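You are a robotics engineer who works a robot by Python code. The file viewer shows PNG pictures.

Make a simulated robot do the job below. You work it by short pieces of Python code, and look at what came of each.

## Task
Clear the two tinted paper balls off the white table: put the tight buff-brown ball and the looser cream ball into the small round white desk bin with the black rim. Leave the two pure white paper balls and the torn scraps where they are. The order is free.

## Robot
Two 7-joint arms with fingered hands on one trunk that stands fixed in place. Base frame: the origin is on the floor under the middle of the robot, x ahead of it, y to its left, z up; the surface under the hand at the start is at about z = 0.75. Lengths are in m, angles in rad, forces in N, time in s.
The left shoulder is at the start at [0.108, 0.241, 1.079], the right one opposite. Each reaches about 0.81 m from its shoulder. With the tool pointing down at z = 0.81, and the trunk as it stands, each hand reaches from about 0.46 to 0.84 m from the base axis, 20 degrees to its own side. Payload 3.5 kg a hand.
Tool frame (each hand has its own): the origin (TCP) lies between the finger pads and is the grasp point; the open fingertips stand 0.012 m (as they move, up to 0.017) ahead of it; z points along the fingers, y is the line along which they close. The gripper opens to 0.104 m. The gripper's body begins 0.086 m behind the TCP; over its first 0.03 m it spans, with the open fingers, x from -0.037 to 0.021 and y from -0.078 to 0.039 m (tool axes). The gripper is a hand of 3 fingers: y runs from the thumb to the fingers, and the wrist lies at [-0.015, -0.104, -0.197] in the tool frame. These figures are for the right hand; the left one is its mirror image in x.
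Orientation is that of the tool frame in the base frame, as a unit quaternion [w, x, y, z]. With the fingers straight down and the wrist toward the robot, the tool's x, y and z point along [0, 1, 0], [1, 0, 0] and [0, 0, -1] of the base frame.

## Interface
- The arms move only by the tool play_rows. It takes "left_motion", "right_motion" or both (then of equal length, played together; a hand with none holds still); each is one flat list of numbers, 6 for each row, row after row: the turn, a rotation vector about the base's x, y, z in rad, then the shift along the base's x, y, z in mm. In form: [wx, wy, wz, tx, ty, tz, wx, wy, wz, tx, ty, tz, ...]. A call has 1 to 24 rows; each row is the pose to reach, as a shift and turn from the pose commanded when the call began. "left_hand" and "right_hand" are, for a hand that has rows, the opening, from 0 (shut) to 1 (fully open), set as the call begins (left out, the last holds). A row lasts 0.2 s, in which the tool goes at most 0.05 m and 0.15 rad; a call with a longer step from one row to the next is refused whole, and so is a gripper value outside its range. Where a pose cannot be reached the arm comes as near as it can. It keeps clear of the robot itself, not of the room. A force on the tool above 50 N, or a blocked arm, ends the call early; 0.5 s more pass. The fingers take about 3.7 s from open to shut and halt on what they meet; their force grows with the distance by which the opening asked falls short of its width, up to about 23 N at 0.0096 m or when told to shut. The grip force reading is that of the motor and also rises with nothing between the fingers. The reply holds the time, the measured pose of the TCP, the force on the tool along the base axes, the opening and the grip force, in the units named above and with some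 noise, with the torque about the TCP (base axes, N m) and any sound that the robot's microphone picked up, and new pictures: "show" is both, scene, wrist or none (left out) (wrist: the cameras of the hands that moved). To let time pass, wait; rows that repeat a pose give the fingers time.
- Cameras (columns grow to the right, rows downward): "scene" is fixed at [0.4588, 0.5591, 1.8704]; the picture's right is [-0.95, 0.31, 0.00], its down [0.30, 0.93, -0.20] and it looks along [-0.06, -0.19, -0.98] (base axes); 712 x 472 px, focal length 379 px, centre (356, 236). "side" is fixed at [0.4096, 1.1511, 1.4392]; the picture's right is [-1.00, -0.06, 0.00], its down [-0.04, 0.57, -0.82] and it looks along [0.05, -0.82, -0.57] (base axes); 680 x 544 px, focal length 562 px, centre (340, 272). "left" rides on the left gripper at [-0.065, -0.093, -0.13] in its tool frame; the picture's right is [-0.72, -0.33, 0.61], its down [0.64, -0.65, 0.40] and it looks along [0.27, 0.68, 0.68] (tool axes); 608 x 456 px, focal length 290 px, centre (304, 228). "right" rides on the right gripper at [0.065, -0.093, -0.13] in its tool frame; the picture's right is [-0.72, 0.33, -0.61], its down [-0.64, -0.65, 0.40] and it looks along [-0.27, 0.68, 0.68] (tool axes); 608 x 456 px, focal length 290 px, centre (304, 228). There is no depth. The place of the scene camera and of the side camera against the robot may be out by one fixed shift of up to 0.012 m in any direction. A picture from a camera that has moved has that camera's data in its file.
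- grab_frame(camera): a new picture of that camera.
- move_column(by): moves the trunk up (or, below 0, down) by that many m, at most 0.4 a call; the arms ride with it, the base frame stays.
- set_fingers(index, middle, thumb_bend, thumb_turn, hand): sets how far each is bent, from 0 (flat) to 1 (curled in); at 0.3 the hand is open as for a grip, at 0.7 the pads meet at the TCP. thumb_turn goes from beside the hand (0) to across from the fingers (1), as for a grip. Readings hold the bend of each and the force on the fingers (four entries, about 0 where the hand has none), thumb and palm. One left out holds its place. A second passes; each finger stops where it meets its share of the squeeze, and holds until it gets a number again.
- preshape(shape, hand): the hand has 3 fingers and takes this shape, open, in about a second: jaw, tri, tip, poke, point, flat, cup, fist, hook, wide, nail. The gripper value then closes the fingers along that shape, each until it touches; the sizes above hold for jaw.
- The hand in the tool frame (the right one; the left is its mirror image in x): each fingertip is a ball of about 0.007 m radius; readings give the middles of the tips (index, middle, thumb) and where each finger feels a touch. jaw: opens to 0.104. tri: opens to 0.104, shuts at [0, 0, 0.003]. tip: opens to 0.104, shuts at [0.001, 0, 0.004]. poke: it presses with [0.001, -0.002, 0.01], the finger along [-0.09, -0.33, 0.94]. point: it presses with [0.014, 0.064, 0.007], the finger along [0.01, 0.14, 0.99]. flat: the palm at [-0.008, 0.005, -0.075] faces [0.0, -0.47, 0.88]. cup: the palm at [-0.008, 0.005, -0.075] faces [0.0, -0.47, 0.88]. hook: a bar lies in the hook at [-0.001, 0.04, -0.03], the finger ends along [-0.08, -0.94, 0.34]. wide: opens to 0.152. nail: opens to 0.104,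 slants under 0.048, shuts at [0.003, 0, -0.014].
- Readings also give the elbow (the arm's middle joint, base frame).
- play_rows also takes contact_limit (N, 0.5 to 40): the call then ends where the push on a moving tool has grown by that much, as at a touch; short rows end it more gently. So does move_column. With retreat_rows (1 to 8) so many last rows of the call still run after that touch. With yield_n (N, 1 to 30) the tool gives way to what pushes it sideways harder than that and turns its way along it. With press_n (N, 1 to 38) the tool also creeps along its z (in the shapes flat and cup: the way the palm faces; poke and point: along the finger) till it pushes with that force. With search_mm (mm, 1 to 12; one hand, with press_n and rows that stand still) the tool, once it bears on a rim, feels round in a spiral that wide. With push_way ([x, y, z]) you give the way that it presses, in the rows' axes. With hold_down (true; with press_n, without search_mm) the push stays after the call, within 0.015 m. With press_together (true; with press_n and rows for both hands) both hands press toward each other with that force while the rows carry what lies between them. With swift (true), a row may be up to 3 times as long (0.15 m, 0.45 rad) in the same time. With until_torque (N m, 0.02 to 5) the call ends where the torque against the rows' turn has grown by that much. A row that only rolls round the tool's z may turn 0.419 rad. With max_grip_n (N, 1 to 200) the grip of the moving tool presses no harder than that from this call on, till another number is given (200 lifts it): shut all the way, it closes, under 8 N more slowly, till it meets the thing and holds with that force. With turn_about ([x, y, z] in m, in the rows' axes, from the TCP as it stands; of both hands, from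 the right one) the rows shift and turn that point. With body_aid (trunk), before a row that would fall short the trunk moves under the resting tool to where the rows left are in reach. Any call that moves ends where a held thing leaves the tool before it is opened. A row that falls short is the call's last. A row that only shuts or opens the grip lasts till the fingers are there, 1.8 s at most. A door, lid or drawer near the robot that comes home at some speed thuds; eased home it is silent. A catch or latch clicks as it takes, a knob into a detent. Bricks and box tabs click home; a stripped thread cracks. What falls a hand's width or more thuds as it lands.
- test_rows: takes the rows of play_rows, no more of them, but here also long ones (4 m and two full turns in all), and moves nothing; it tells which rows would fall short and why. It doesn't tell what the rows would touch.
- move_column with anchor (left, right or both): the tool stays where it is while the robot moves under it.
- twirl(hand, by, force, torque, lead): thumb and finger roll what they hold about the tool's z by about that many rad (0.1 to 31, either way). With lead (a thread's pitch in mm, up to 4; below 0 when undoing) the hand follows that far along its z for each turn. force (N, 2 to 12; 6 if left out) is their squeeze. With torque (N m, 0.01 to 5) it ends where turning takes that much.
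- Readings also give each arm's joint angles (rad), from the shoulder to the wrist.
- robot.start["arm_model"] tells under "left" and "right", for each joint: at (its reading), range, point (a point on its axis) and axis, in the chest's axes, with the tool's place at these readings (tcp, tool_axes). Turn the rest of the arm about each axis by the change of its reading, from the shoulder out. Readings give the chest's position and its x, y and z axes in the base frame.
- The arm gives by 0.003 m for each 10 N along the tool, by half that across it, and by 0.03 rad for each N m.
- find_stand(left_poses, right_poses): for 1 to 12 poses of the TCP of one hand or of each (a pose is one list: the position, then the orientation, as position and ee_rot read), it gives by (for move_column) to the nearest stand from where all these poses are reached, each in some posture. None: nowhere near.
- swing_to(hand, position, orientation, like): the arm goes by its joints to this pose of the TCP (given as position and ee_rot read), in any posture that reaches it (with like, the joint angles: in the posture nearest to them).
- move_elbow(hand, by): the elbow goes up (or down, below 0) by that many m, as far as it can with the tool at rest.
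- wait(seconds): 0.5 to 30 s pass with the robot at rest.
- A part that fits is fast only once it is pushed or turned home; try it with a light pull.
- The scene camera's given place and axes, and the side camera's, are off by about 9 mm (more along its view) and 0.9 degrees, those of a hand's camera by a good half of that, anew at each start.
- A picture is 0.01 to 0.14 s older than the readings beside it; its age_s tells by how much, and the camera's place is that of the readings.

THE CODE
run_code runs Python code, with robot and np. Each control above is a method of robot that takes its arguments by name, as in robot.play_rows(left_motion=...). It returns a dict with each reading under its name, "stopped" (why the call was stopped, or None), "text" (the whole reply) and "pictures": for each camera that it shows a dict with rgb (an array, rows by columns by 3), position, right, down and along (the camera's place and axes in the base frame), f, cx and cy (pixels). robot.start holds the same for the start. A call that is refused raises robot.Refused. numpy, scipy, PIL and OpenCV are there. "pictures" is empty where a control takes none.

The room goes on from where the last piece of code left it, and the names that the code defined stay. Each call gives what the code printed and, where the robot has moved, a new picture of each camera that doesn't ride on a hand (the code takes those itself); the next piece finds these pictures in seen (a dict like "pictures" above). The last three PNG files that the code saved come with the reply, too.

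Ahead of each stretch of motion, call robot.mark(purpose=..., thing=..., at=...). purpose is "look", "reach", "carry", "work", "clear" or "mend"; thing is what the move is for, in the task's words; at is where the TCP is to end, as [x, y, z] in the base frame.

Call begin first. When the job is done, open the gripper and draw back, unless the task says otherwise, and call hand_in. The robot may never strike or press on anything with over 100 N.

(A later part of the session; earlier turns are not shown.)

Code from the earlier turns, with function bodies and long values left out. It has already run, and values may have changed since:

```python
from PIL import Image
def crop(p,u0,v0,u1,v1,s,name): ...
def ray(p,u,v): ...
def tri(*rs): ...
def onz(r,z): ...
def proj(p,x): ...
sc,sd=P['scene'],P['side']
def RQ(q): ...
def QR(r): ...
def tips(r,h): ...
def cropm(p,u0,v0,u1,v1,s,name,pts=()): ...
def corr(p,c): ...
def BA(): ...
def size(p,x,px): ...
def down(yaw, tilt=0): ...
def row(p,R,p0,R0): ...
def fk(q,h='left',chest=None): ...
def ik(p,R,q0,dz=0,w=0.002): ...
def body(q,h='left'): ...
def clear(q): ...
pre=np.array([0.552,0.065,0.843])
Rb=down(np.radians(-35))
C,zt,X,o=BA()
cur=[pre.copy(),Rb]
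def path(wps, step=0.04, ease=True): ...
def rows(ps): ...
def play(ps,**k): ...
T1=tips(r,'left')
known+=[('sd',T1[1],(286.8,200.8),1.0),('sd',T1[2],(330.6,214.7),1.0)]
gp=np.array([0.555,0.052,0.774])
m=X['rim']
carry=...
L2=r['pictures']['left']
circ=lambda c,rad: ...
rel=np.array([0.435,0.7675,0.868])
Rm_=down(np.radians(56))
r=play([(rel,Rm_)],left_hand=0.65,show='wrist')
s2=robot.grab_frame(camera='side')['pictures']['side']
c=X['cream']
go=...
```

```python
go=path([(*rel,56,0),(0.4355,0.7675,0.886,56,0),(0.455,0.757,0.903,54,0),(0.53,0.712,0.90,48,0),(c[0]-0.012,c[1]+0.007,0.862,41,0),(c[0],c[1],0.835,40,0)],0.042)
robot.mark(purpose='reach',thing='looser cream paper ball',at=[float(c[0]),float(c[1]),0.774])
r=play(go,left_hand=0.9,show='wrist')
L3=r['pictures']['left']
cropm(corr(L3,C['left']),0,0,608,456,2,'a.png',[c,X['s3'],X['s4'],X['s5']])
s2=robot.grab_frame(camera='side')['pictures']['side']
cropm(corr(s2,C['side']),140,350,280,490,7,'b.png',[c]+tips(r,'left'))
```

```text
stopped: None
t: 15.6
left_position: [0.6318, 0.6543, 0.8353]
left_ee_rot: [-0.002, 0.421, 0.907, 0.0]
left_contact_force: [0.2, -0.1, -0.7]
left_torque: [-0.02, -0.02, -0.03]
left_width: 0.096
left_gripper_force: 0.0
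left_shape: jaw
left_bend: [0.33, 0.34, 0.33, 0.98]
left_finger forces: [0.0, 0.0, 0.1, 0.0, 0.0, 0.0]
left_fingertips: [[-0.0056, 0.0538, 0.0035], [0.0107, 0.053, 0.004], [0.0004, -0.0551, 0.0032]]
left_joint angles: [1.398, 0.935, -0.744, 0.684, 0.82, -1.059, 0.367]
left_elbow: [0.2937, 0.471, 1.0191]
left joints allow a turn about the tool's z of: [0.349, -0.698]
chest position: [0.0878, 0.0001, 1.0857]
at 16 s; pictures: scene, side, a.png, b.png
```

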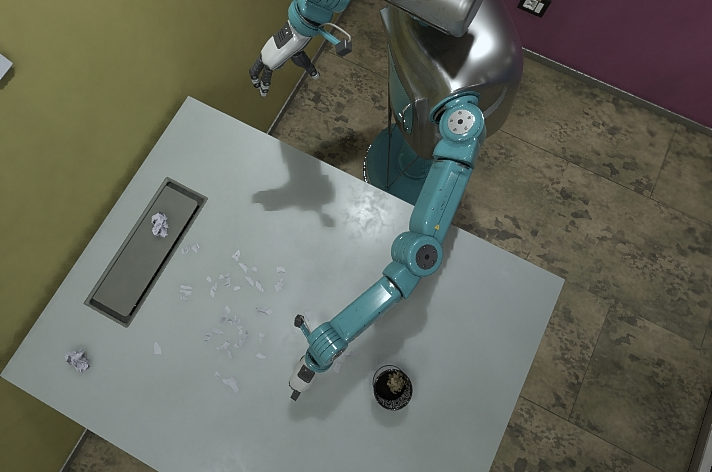

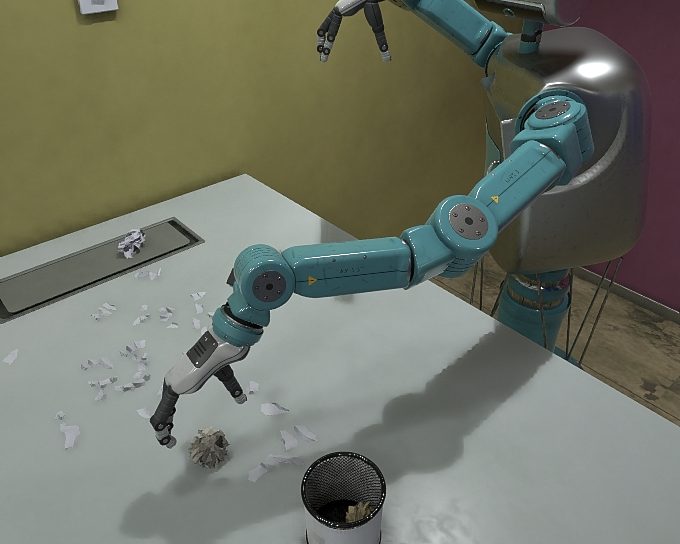

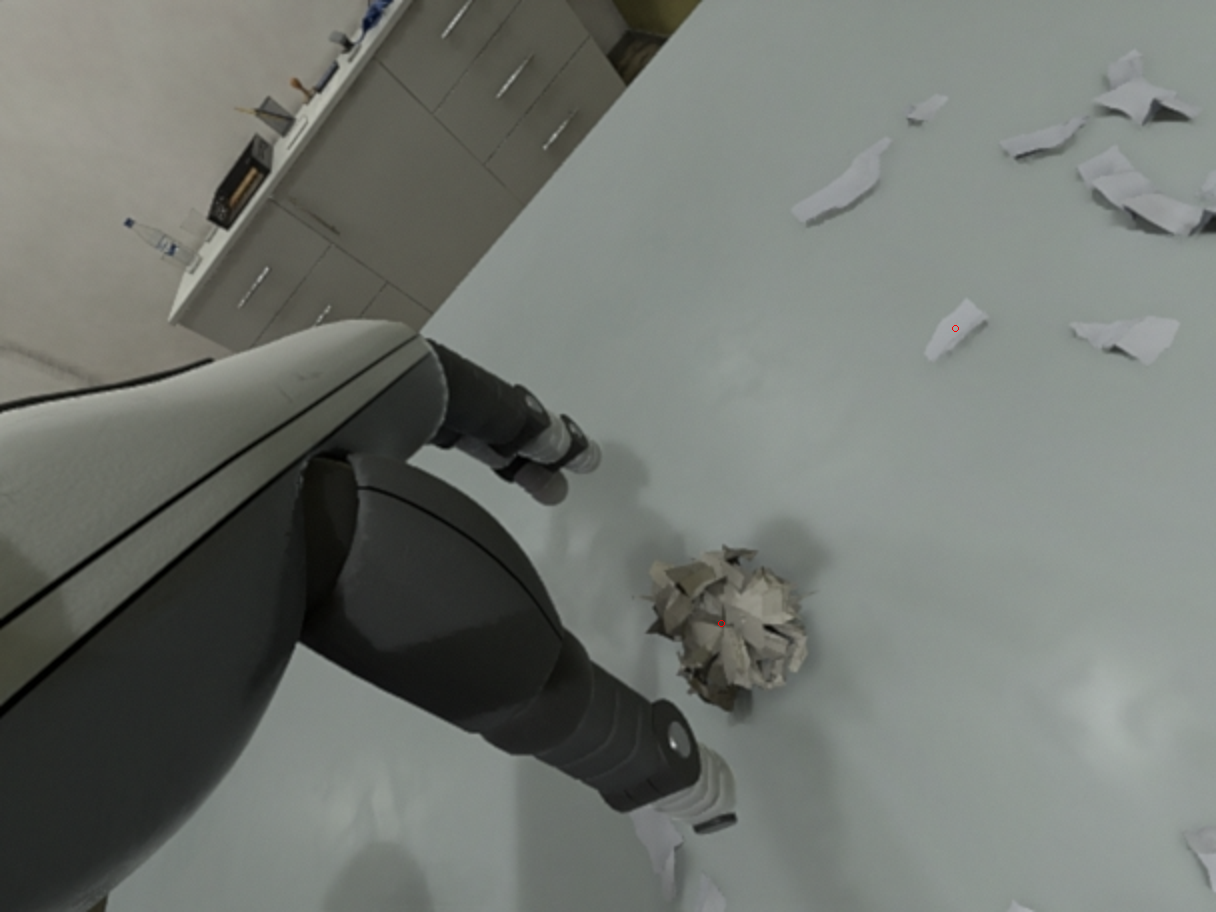

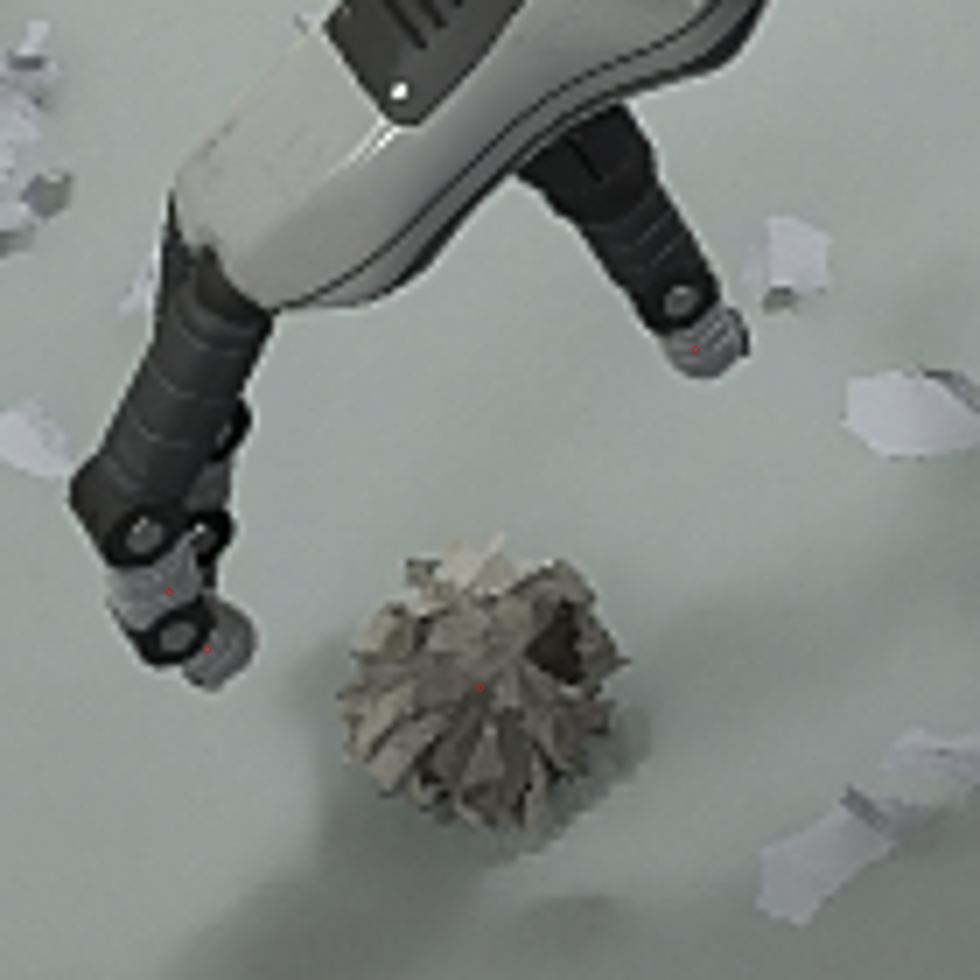

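```python
c2,e=tri(ray(corr(L3,C['left']),364,312.5),ray(corr(sd,C['side']),208.5,448),ray(corr(sc,C['scene']),309.3,368));print(c2,e)
gp2=np.array([c2[0]+0.001,c2[1]-0.001,0.773]);Rc=down(np.radians(40))
robot.mark(purpose='reach',thing='looser cream paper ball',at=list(map(float,gp2)))
r=play(path([(*cur[0],40,0),(*gp2,40,0)],0.025))
if not r['stopped']:
    r=play([(gp2,Rc)],left_hand=0.0,max_grip_n=8,show='wrist')
    cropm(r['pictures']['left'],0,0,608,456,2,'a.png')
carry2=path([(*gp2,40,0),(gp2[0]-0.003,gp2[1],0.82,40,0),(0.595,0.675,0.885,43,0),(0.52,0.718,0.91,49,0),(0.452,0.757,0.906,55,0),(0.434,0.7665,0.888,56,0),(0.434,0.7665,0.874,56,0)],0.035)
print(len(carry2),robot.test_rows(left_motion=rows(carry2))['text'])
```

```text
[0.6331 0.6548 0.7671] [0.0014, 0.0009, 0.0018]
stopped: None
t: 16.9
left_position: [0.6331, 0.6539, 0.7712]
left_ee_rot: [-0.002, 0.421, 0.907, 0.0]
left_contact_force: [-0.1, -0.2, -0.4]
left_torque: [-0.01, 0.0, 0.02]
left_width: 0.096
left_gripper_force: 0.1
left_shape: jaw
left_bend: [0.33, 0.34, 0.33, 0.98]
left_finger forces: [0.0, 0.1, 0.1, 0.1, 0.0, 0.1]
left_fingertips: [[-0.0056, 0.0538, 0.0035], [0.0107, 0.053, 0.004], [0.0004, -0.0551, 0.0032]]
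left_joint angles: [1.328, 0.857, -0.726, 0.527, 0.826, -0.899, 0.326]
left_elbow: [0.3028, 0.4533, 0.9972]
left joints allow a turn about the tool's z of: [0.175, -0.524]
chest position: [0.0879, 0.0001, 1.0857]
stopped: None
t: 20.8
left_position: [0.6331, 0.6538, 0.7713]
left_ee_rot: [-0.002, 0.421, 0.907, 0.0]
left_contact_force: [-0.4, -0.6, -1.3]
left_mean force: [-0.05, 0.11, 0.03]
left_torque: [0.0, 0.04, -0.01]
left_width: 0.03
left_gripper_force: 6.6
left_shape: jaw
left_bend: [0.6, 0.65, 0.55, 1.0]
left_finger forces: [4.7, 0.0, 0.0, 0.0, 4.8, 0.1]
left_fingertips: [[-0.0065, 0.0204, 0.0038], [0.0107, 0.0144, 0.0034], [0.0004, -0.0259, 0.0016]]
left_touch: [[-0.0075, 0.0151, 0.0023], -, [-0.0008, -0.0212, 0.0005]]
left_joint angles: [1.328, 0.855, -0.728, 0.527, 0.824, -0.899, 0.326]
left_elbow: [0.3028, 0.4533, 0.9972]
left joints allow a turn about the tool's z of: [0.175, -0.524]
chest position: [0.088, 0.0001, 1.0857]
12 every row is in reach
left fingertips at the last pose, as now bent (base frame): [[0.45, 0.78, 0.87], [0.433, 0.785, 0.871], [0.419, 0.745, 0.872]]
at 21 s; pictures: scene, side, a.png
```

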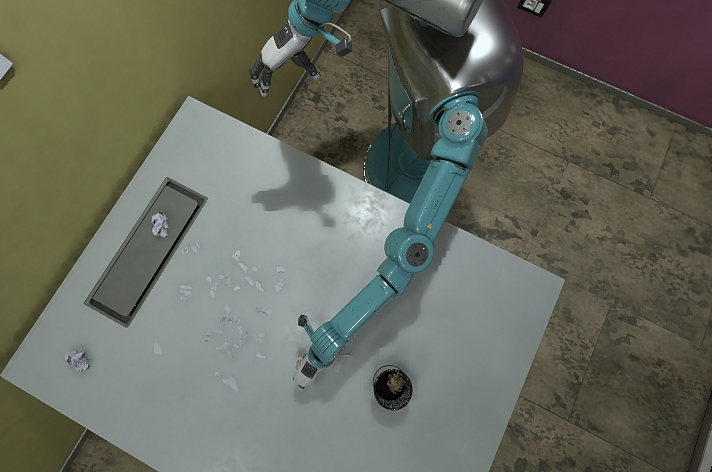

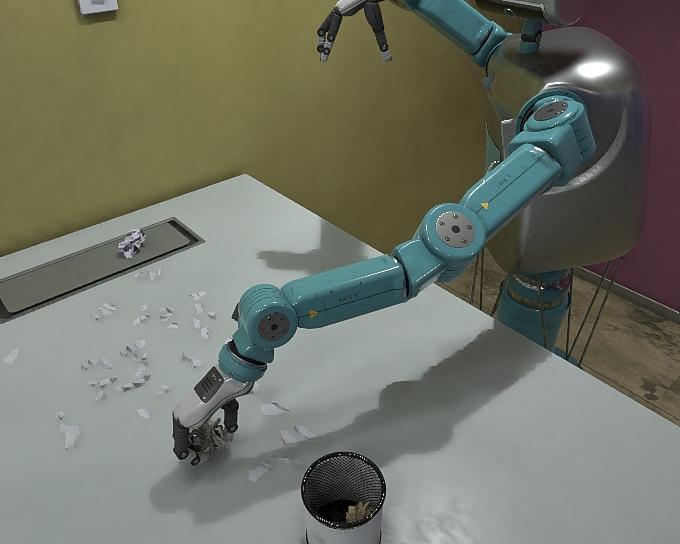

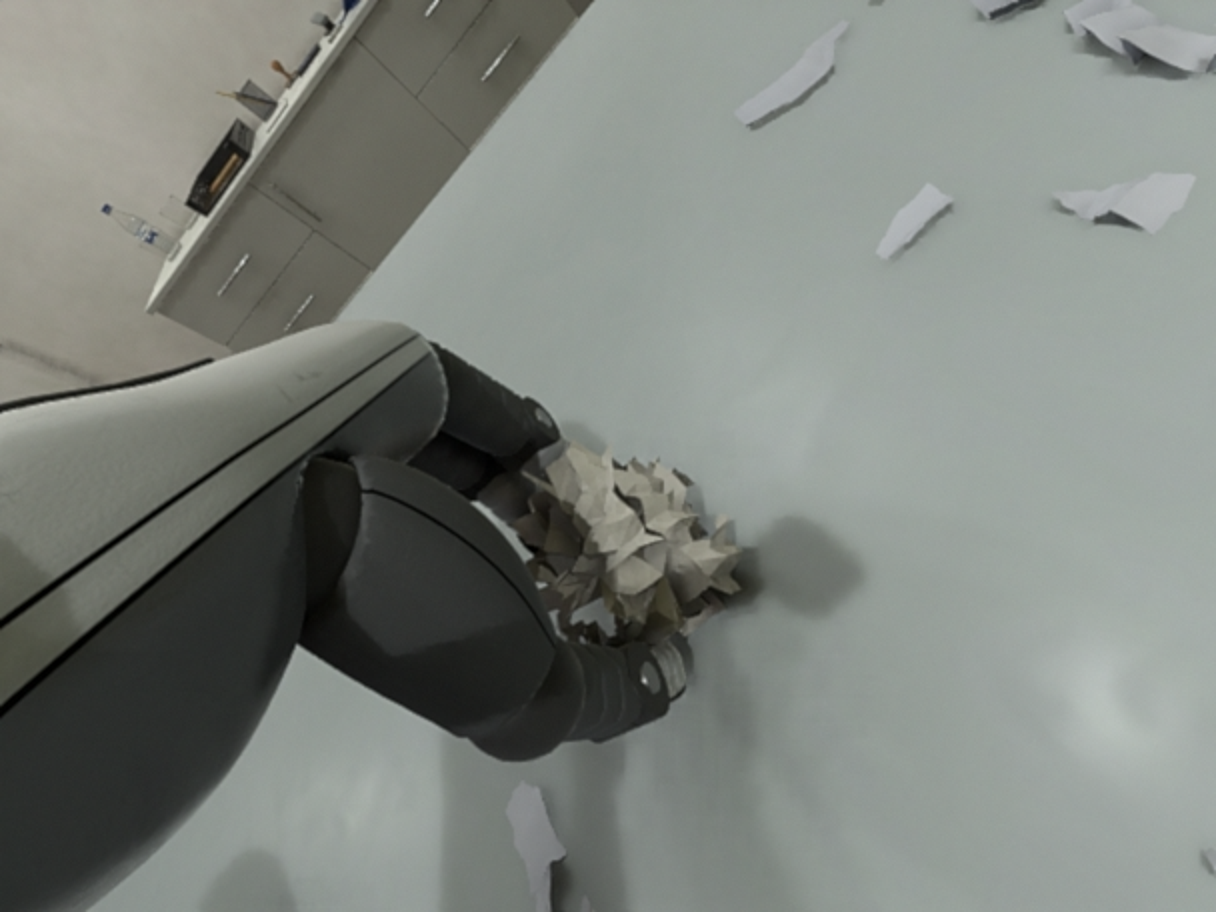

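```python
g=robot.grab_frame(camera='left');L4=g['pictures']['left'];print(g['text'])
s2=robot.grab_frame(camera='side')['pictures']['side']
TT=tips(r,'left')+[np.array(r['left_position'])]
cropm(corr(L4,C['left']),220,180,420,380,5,'a.png',TT)
cropm(corr(s2,C['side']),160,385,260,485,10,'b.png',TT)
```

```text
taken
at 21 s; pictures: a.png, b.png
```

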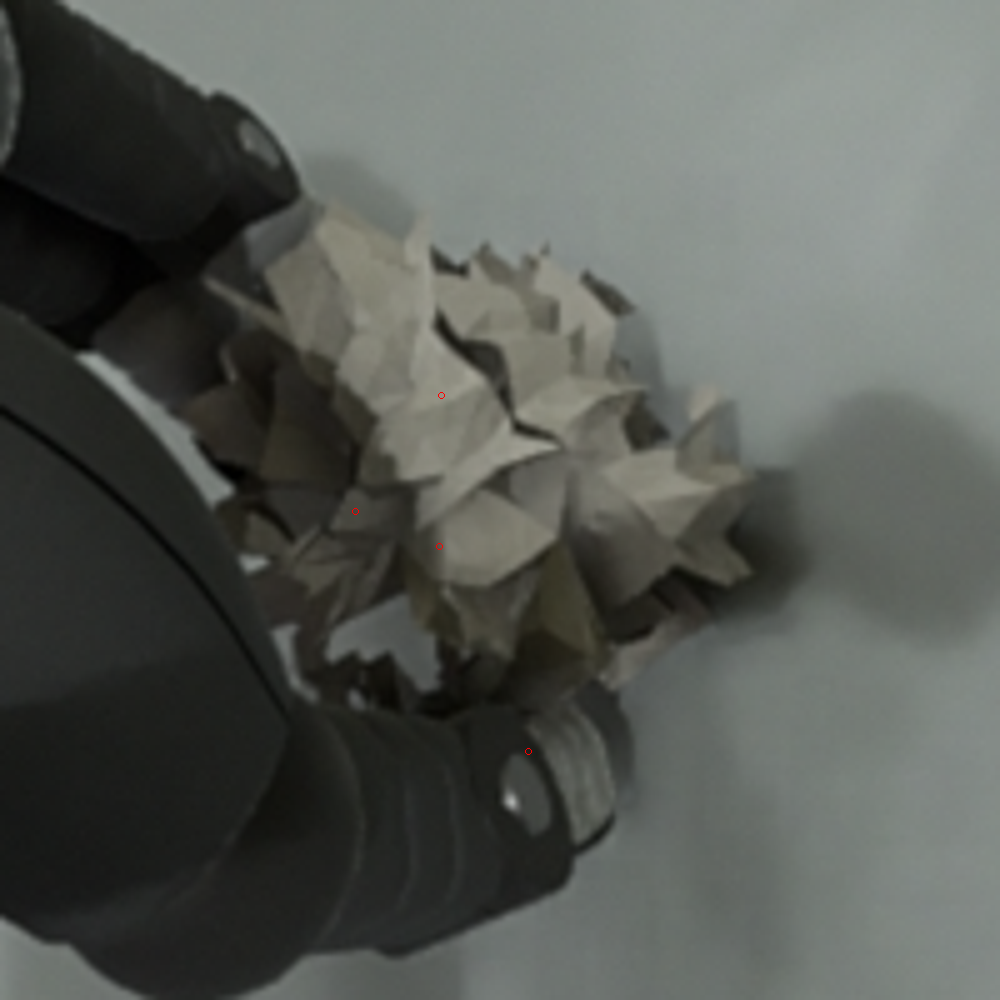

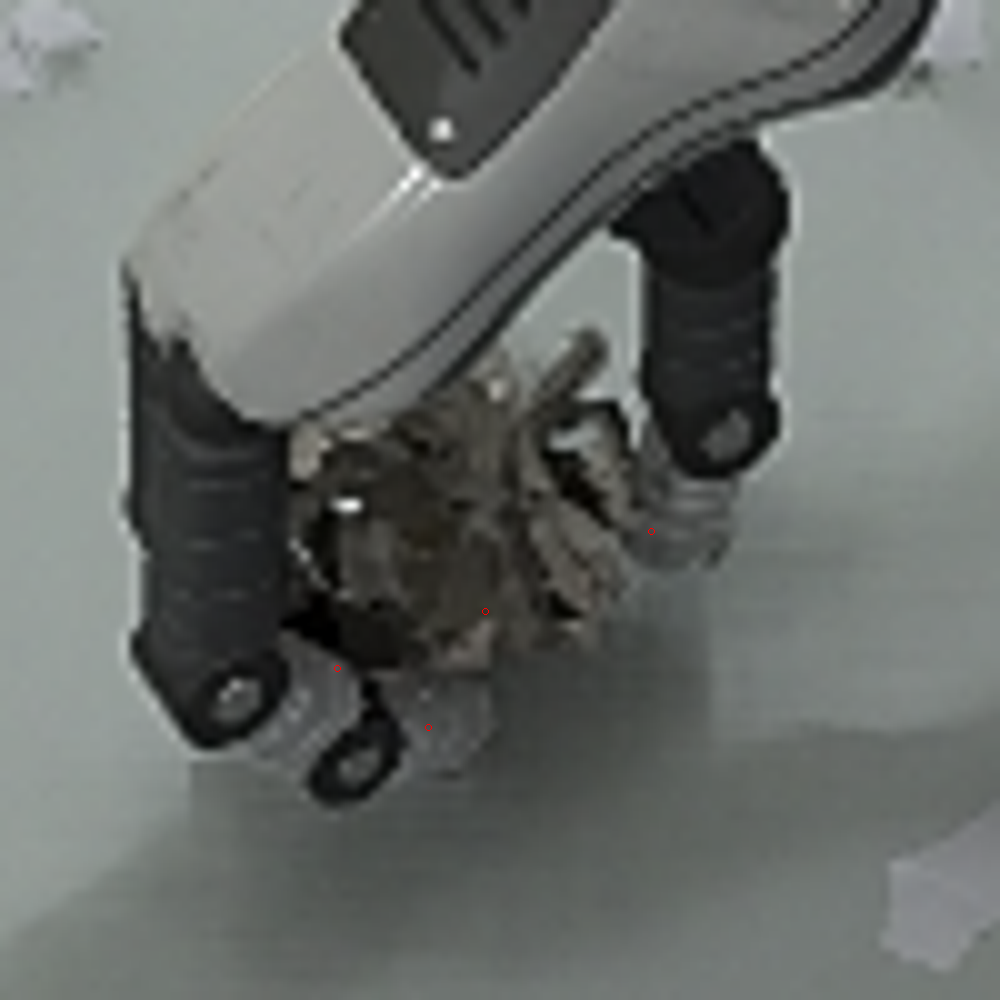

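```python
cb,e=tri(ray(corr(L4,C['left']),314,274),ray(corr(s2,C['side']),205.5,436))
off=RQ(r['left_ee_rot']).inv().apply(cb-np.array(r['left_position']));print(cb,e,off)
o2=Rm_.apply(np.clip([off[0],off[1],0],-0.012,0.012))
rel2=np.array([0.4338-o2[0],0.7665-o2[1],0.876]);print(rel2)
carry2=path([(*gp2,40,0),(gp2[0]-0.003,gp2[1],0.82,40,0),(0.595,0.675,0.885,43,0),(0.52,0.718,0.91,49,0),(rel2[0]+0.02,rel2[1]-0.011,0.907,55,0),(*rel2[:2],0.89,56,0),(*rel2,56,0)],0.03)
robot.mark(purpose='carry',thing='looser cream paper ball',at=list(map(float,rel2)))
r=play(carry2,show='wrist')
L5=robot.grab_frame(camera='left')['pictures']['left']
s2=robot.grab_frame(camera='side')['pictures']['side']
ax=[np.array([0.4338,0.7665,z]) for z in (0.855,0.88)]
cropm(corr(L5,C['left']),210,170,470,420,4,'a.png',ax)
cropm(corr(s2,C['side']),270,370,420,544,6,'b.png',ax)
```

```text
[0.6392 0.6438 0.7808] [0.0005, 0.0005] [-0.0115 -0.0018 -0.0095]
[0.4252 0.7744 0.876 ]
stopped: None
t: 24.1
left_position: [0.4262, 0.7734, 0.8765]
left_ee_rot: [-0.001, 0.293, 0.956, 0.0]
left_contact_force: [-0.1, -0.5, 1.0]
left_torque: [0.01, 0.02, 0.01]
left_width: 0.0246
left_gripper_force: 8.4
left_shape: jaw
left_bend: [0.62, 0.67, 0.58, 1.0]
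left_finger forces: [5.7, 0.3, 0.0, 0.0, 6.0, 0.1]
left_fingertips: [[-0.0054, 0.0185, 0.0042], [0.0107, 0.0123, 0.0016], [0.0004, -0.0235, 0.0031]]
left_touch: [[-0.0061, 0.0135, 0.0031], -, [-0.0005, -0.0178, 0.0006]]
left_joint angles: [0.97, 1.649, -0.841, 1.155, 1.306, -0.939, 0.634]
left_elbow: [0.1185, 0.5416, 1.0946]
left joints allow a turn about the tool's z of: [0.873, -1.222]
chest position: [0.0882, 0.0001, 1.0852]
at 24 s; pictures: scene, side, a.png, b.png
```

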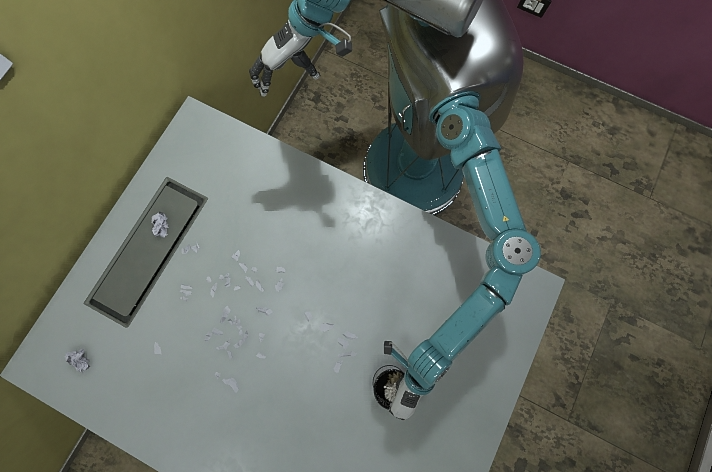

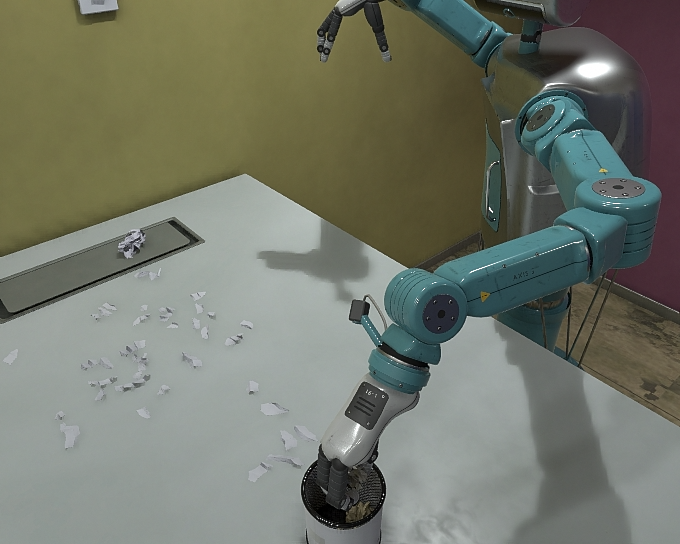

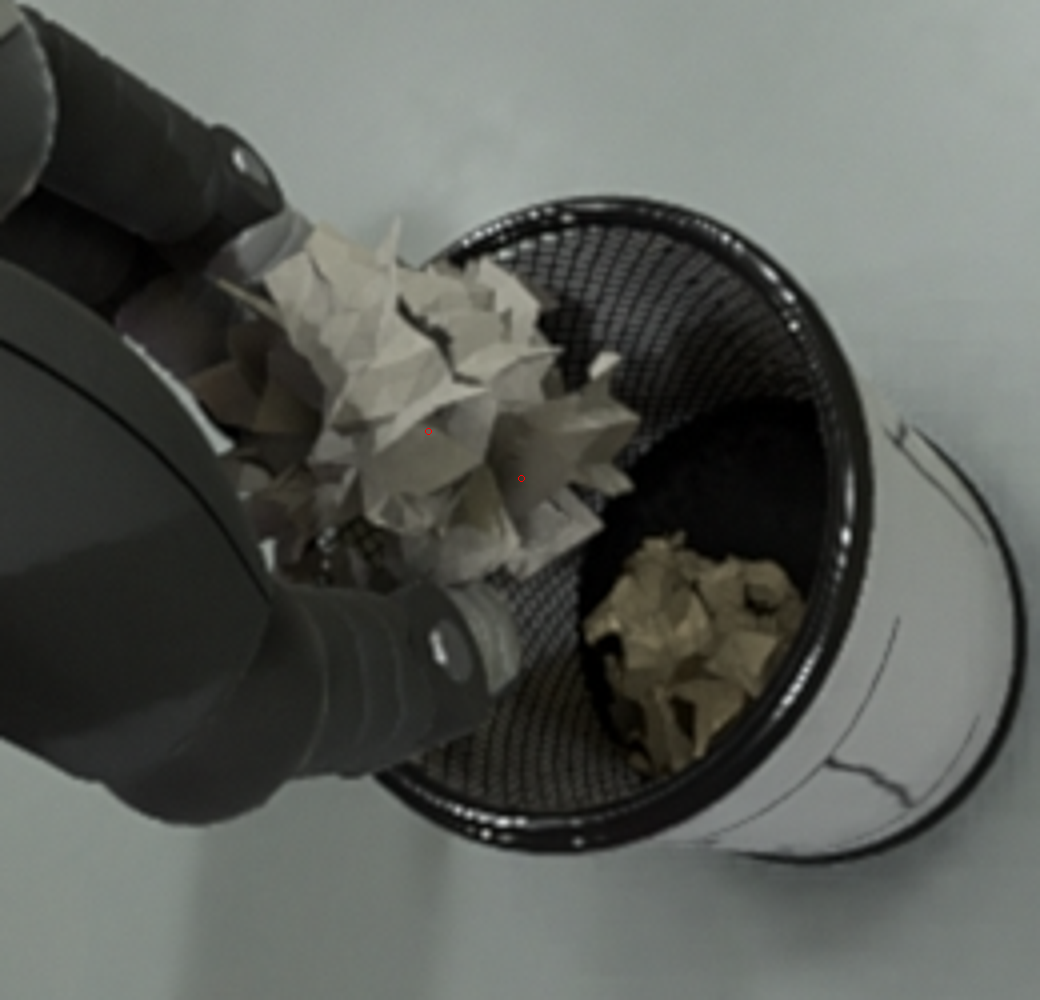

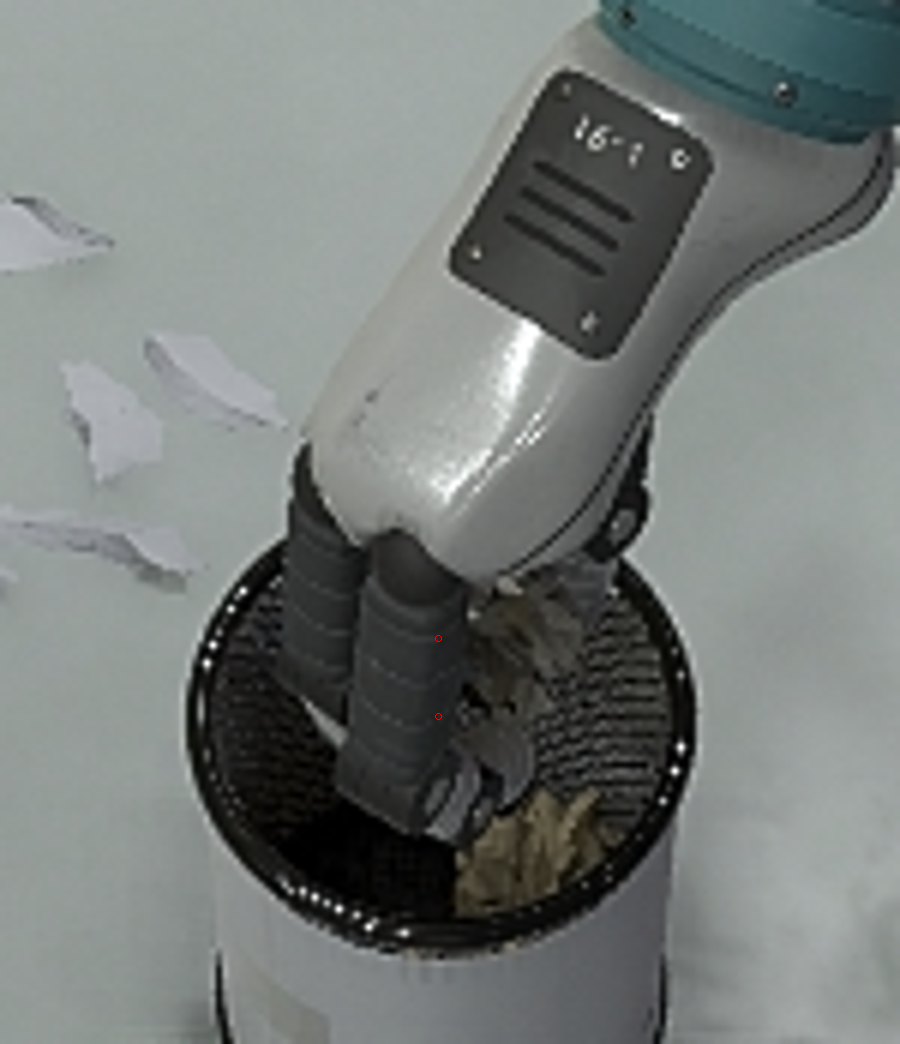

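```python
robot.mark(purpose='clear',thing='looser cream paper ball',at=list(map(float,rel2)))
r=play([(rel2,Rm_)],left_hand=0.75,show='wrist')
L5=robot.grab_frame(camera='left')['pictures']['left']
s2=robot.grab_frame(camera='side')['pictures']['side']
cropm(L5,210,170,470,420,4,'a.png')
cropm(s2,270,370,420,544,6,'b.png')
```

```text
stopped: None
t: 25.6
left_position: [0.4264, 0.7734, 0.8766]
left_ee_rot: [-0.001, 0.293, 0.956, 0.0]
left_contact_force: [0.4, 0.9, 0.2]
left_mean force: [0.0, 0.08, 0.33]
left_torque: [0.01, -0.02, -0.01]
left_width: 0.0785
left_gripper_force: 0.0
left_shape: jaw
left_bend: [0.4, 0.4, 0.4, 0.99]
left_finger forces: [0.1, 0.0, 0.1, 0.0, 0.0, 0.1]
left_fingertips: [[-0.0058, 0.0458, 0.0048], [0.0112, 0.0456, 0.0039], [0.0008, -0.047, 0.0026]]
left_joint angles: [0.972, 1.649, -0.84, 1.154, 1.304, -0.939, 0.634]
left_elbow: [0.121, 0.5438, 1.0929]
left joints allow a turn about the tool's z of: [0.873, -1.222]
chest position: [0.0882, 0.0001, 1.0852]
at 26 s; pictures: scene, side, a.png, b.png
```

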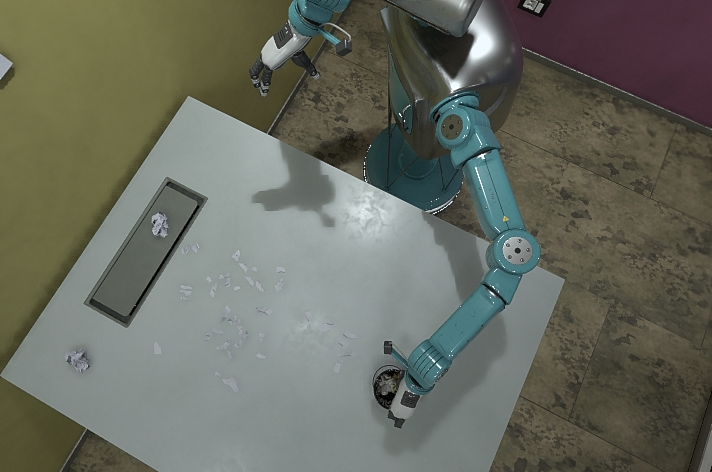

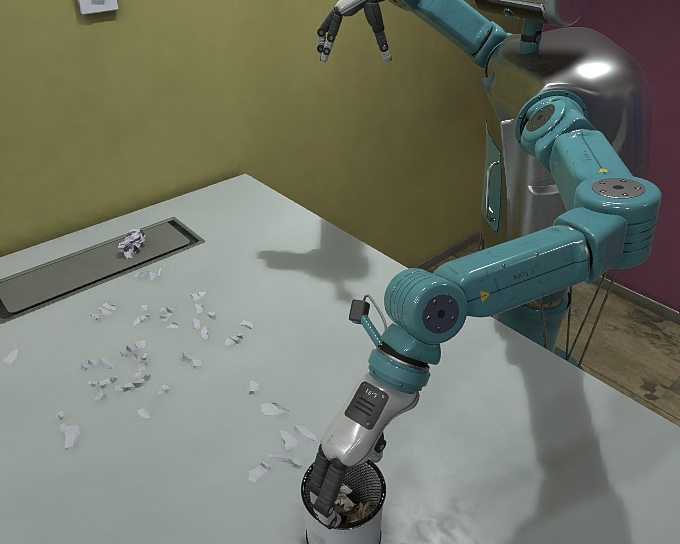

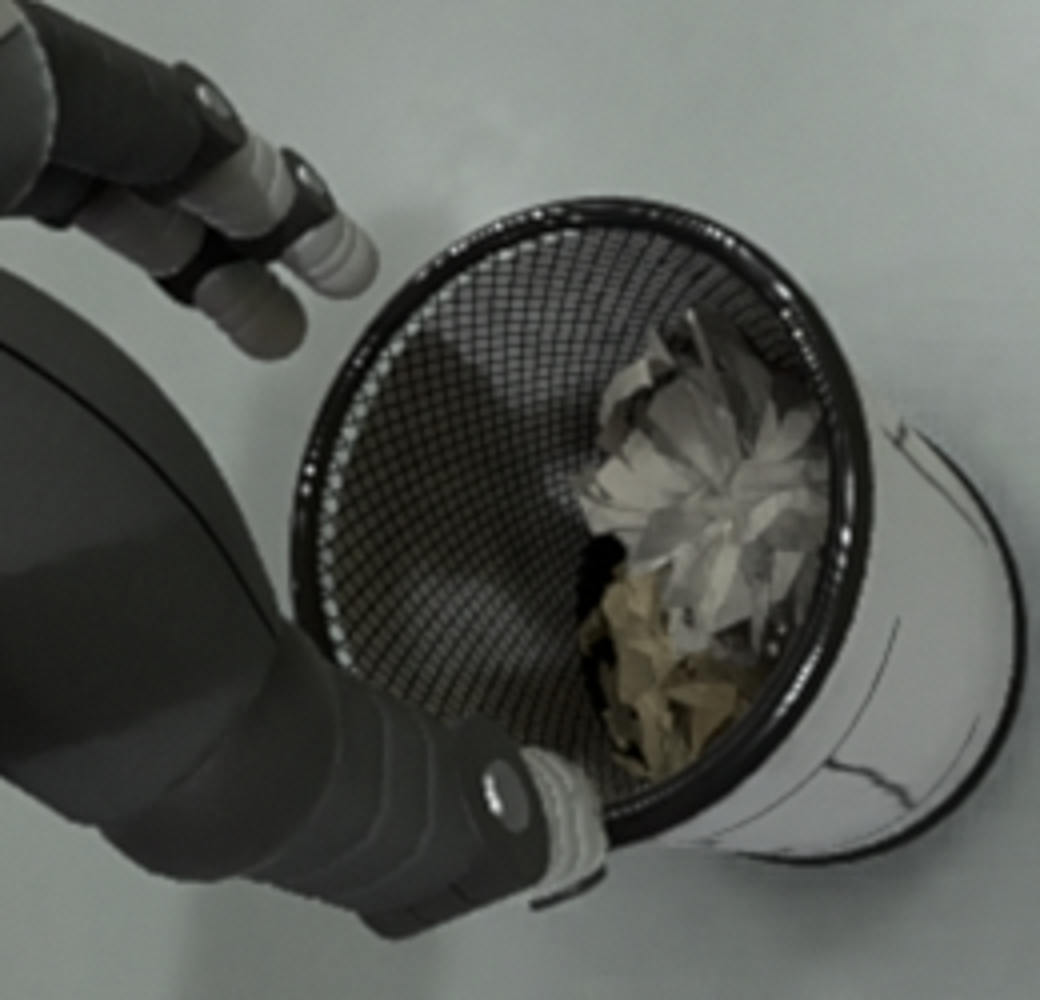

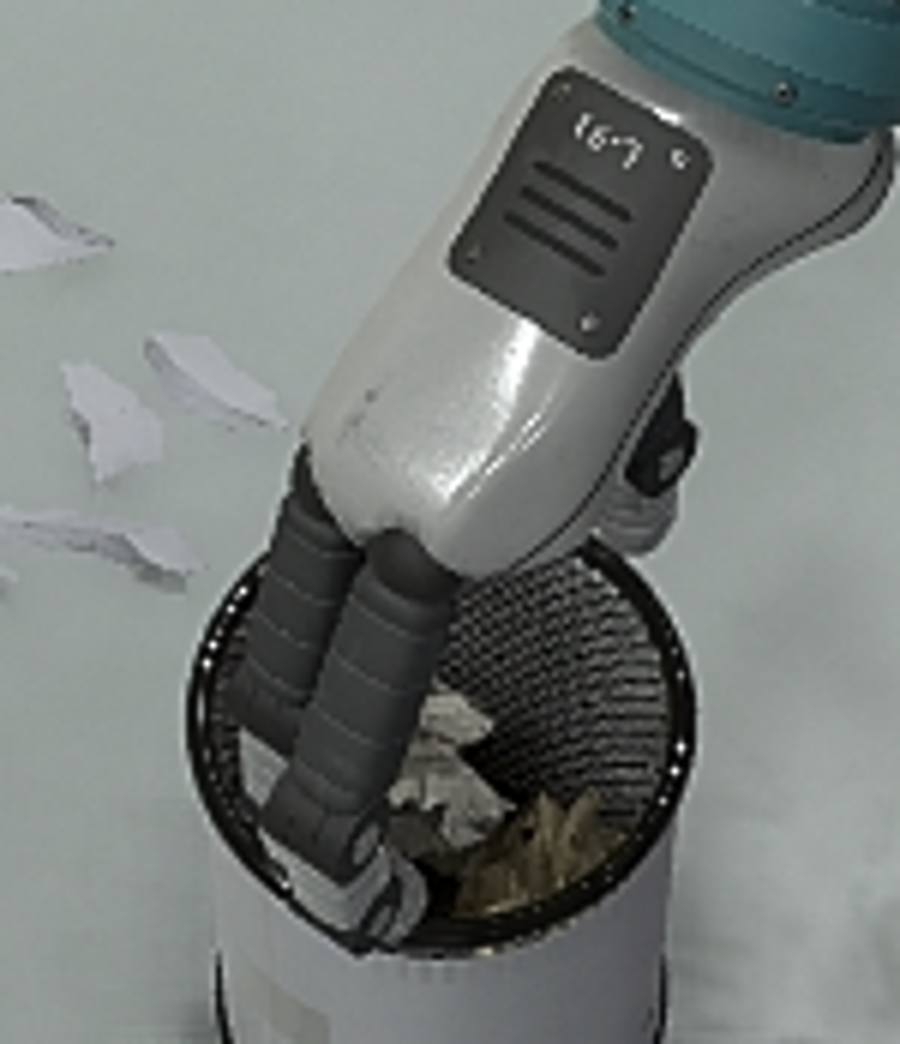

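```python
end=(0.385,0.62,1.0)
back=path([(*rel2,56,0),(rel2[0],rel2[1]-0.003,0.91,56,0),(0.41,0.72,0.97,55,0),(*end,52,0)],0.042)
t=robot.test_rows(left_motion=rows(back))['text'];print(t)
if t.startswith('every'):
    robot.mark(purpose='clear',thing='small round white desk bin',at=list(end))
    r=play(back,left_hand=1.0)
f1=robot.grab_frame(camera='scene')['pictures']['scene'];f2=robot.grab_frame(camera='side')['pictures']['side']
im=np.concatenate([sc['rgb'][140:430,40:440],f1['rgb'][140:430,40:440]],1)
Image.fromarray(im.astype(np.uint8)).resize((1600,580),Image.BICUBIC).save('a.png')
crop(f2,160,400,420,544,5,'b.png')
```

```text
every row is in reach
left fingertips at the last pose, as now bent (base frame): [[0.418, 0.653, 0.996], [0.405, 0.663, 0.996], [0.356, 0.583, 0.997]]
stopped: None
t: 27.7
left_position: [0.3859, 0.6214, 1.0008]
left_ee_rot: [-0.002, 0.323, 0.946, 0.001]
left_contact_force: [-0.1, -0.3, -0.8]
left_torque: [0.0, 0.03, 0.04]
left_width: 0.0958
left_gripper_force: 0.2
left_shape: jaw
left_bend: [0.33, 0.3, 0.35, 0.97]
left_finger forces: [0.1, 0.0, 0.0, 0.1, 0.1, 0.0]
left_fingertips: [[-0.0052, 0.0537, 0.0038], [0.0107, 0.059, 0.0036], [0.0, -0.0589, 0.0016]]
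left_joint angles: [1.166, 2.007, -0.766, 1.894, 1.354, -1.286, 0.972]
left_elbow: [0.0361, 0.5219, 1.161]
left joints allow a turn about the tool's z of: [1.92, -2.443]
chest position: [0.0874, -0.0, 1.0832]
at 28 s; pictures: scene, side, a.png, b.png
```

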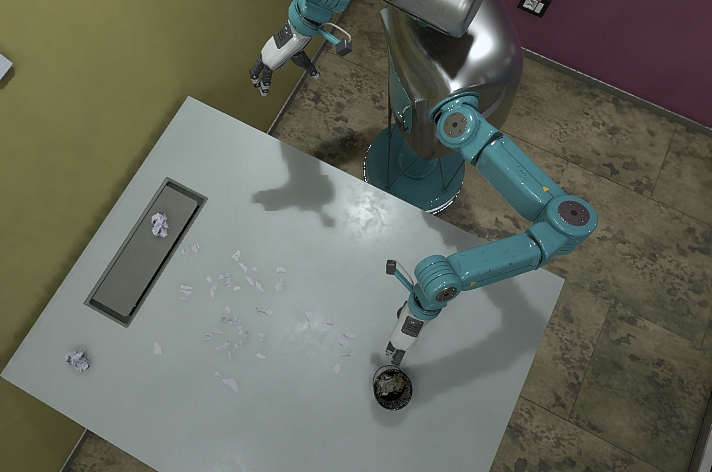

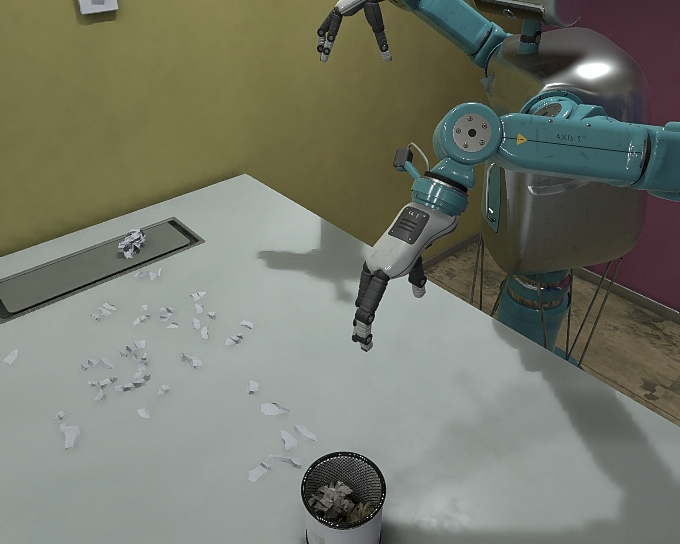

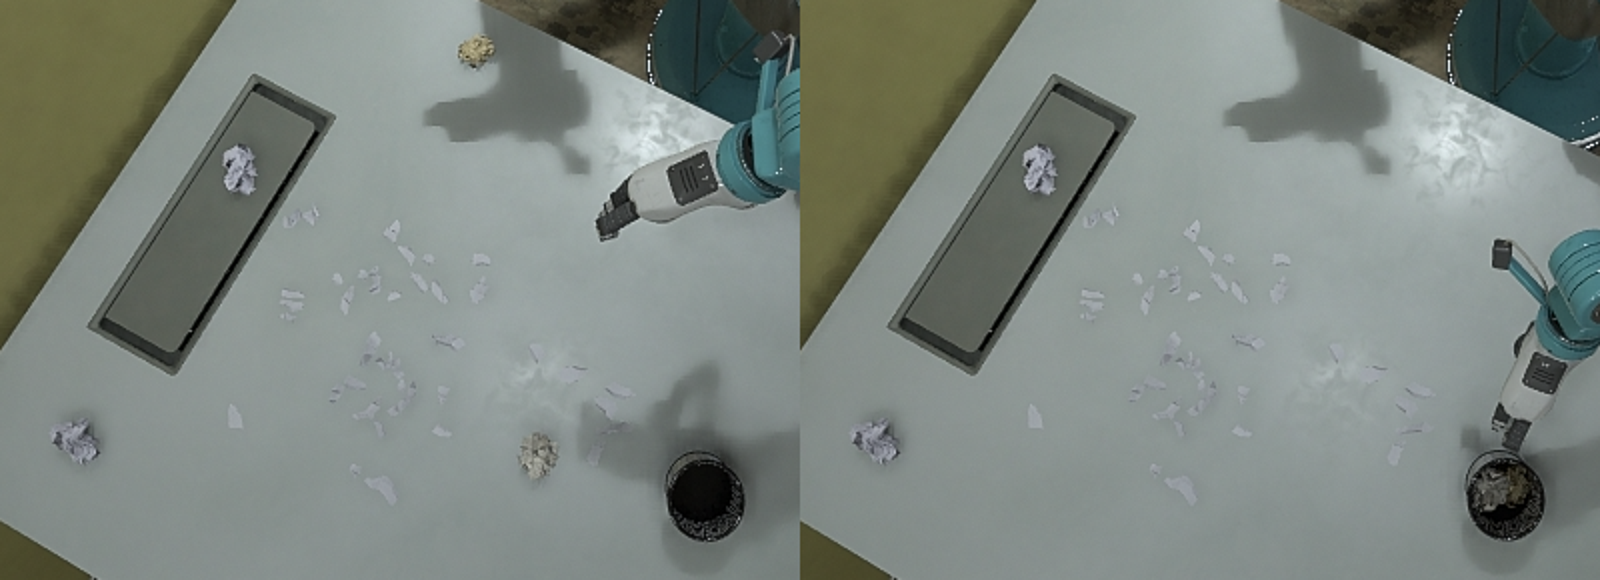

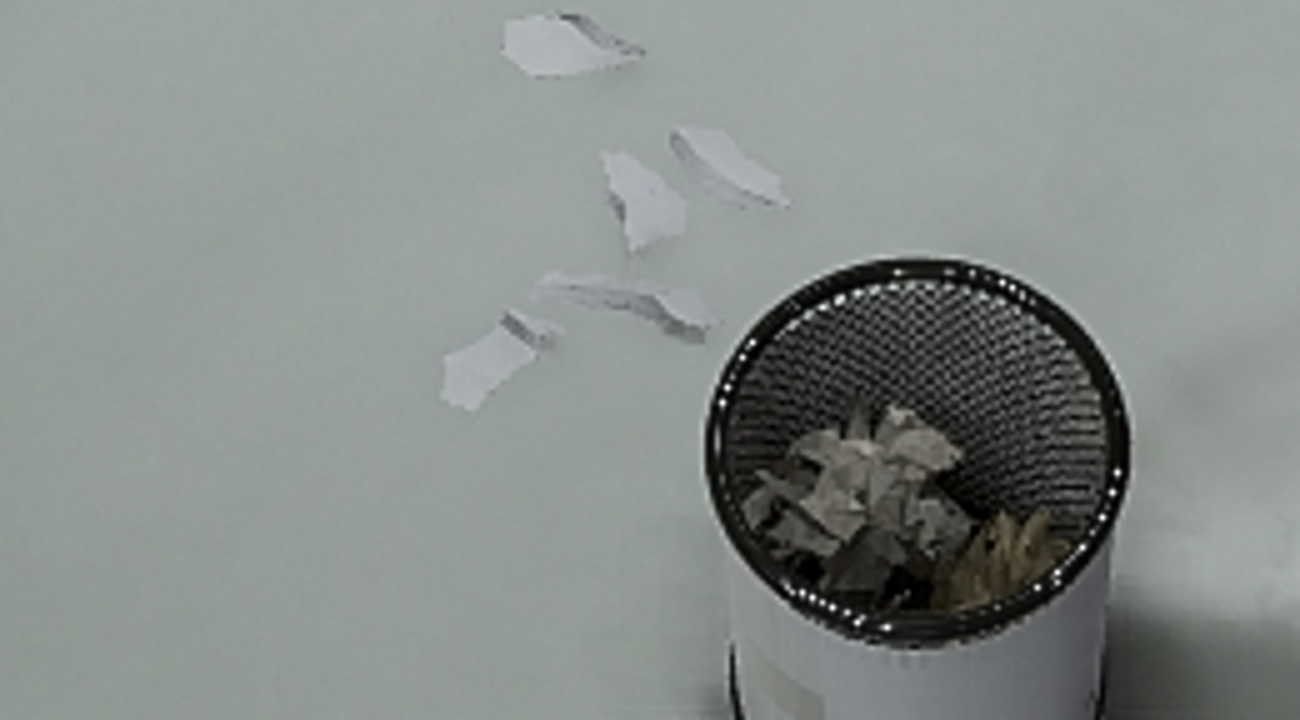

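Request:
hand_in()

```text
Handed in.
```

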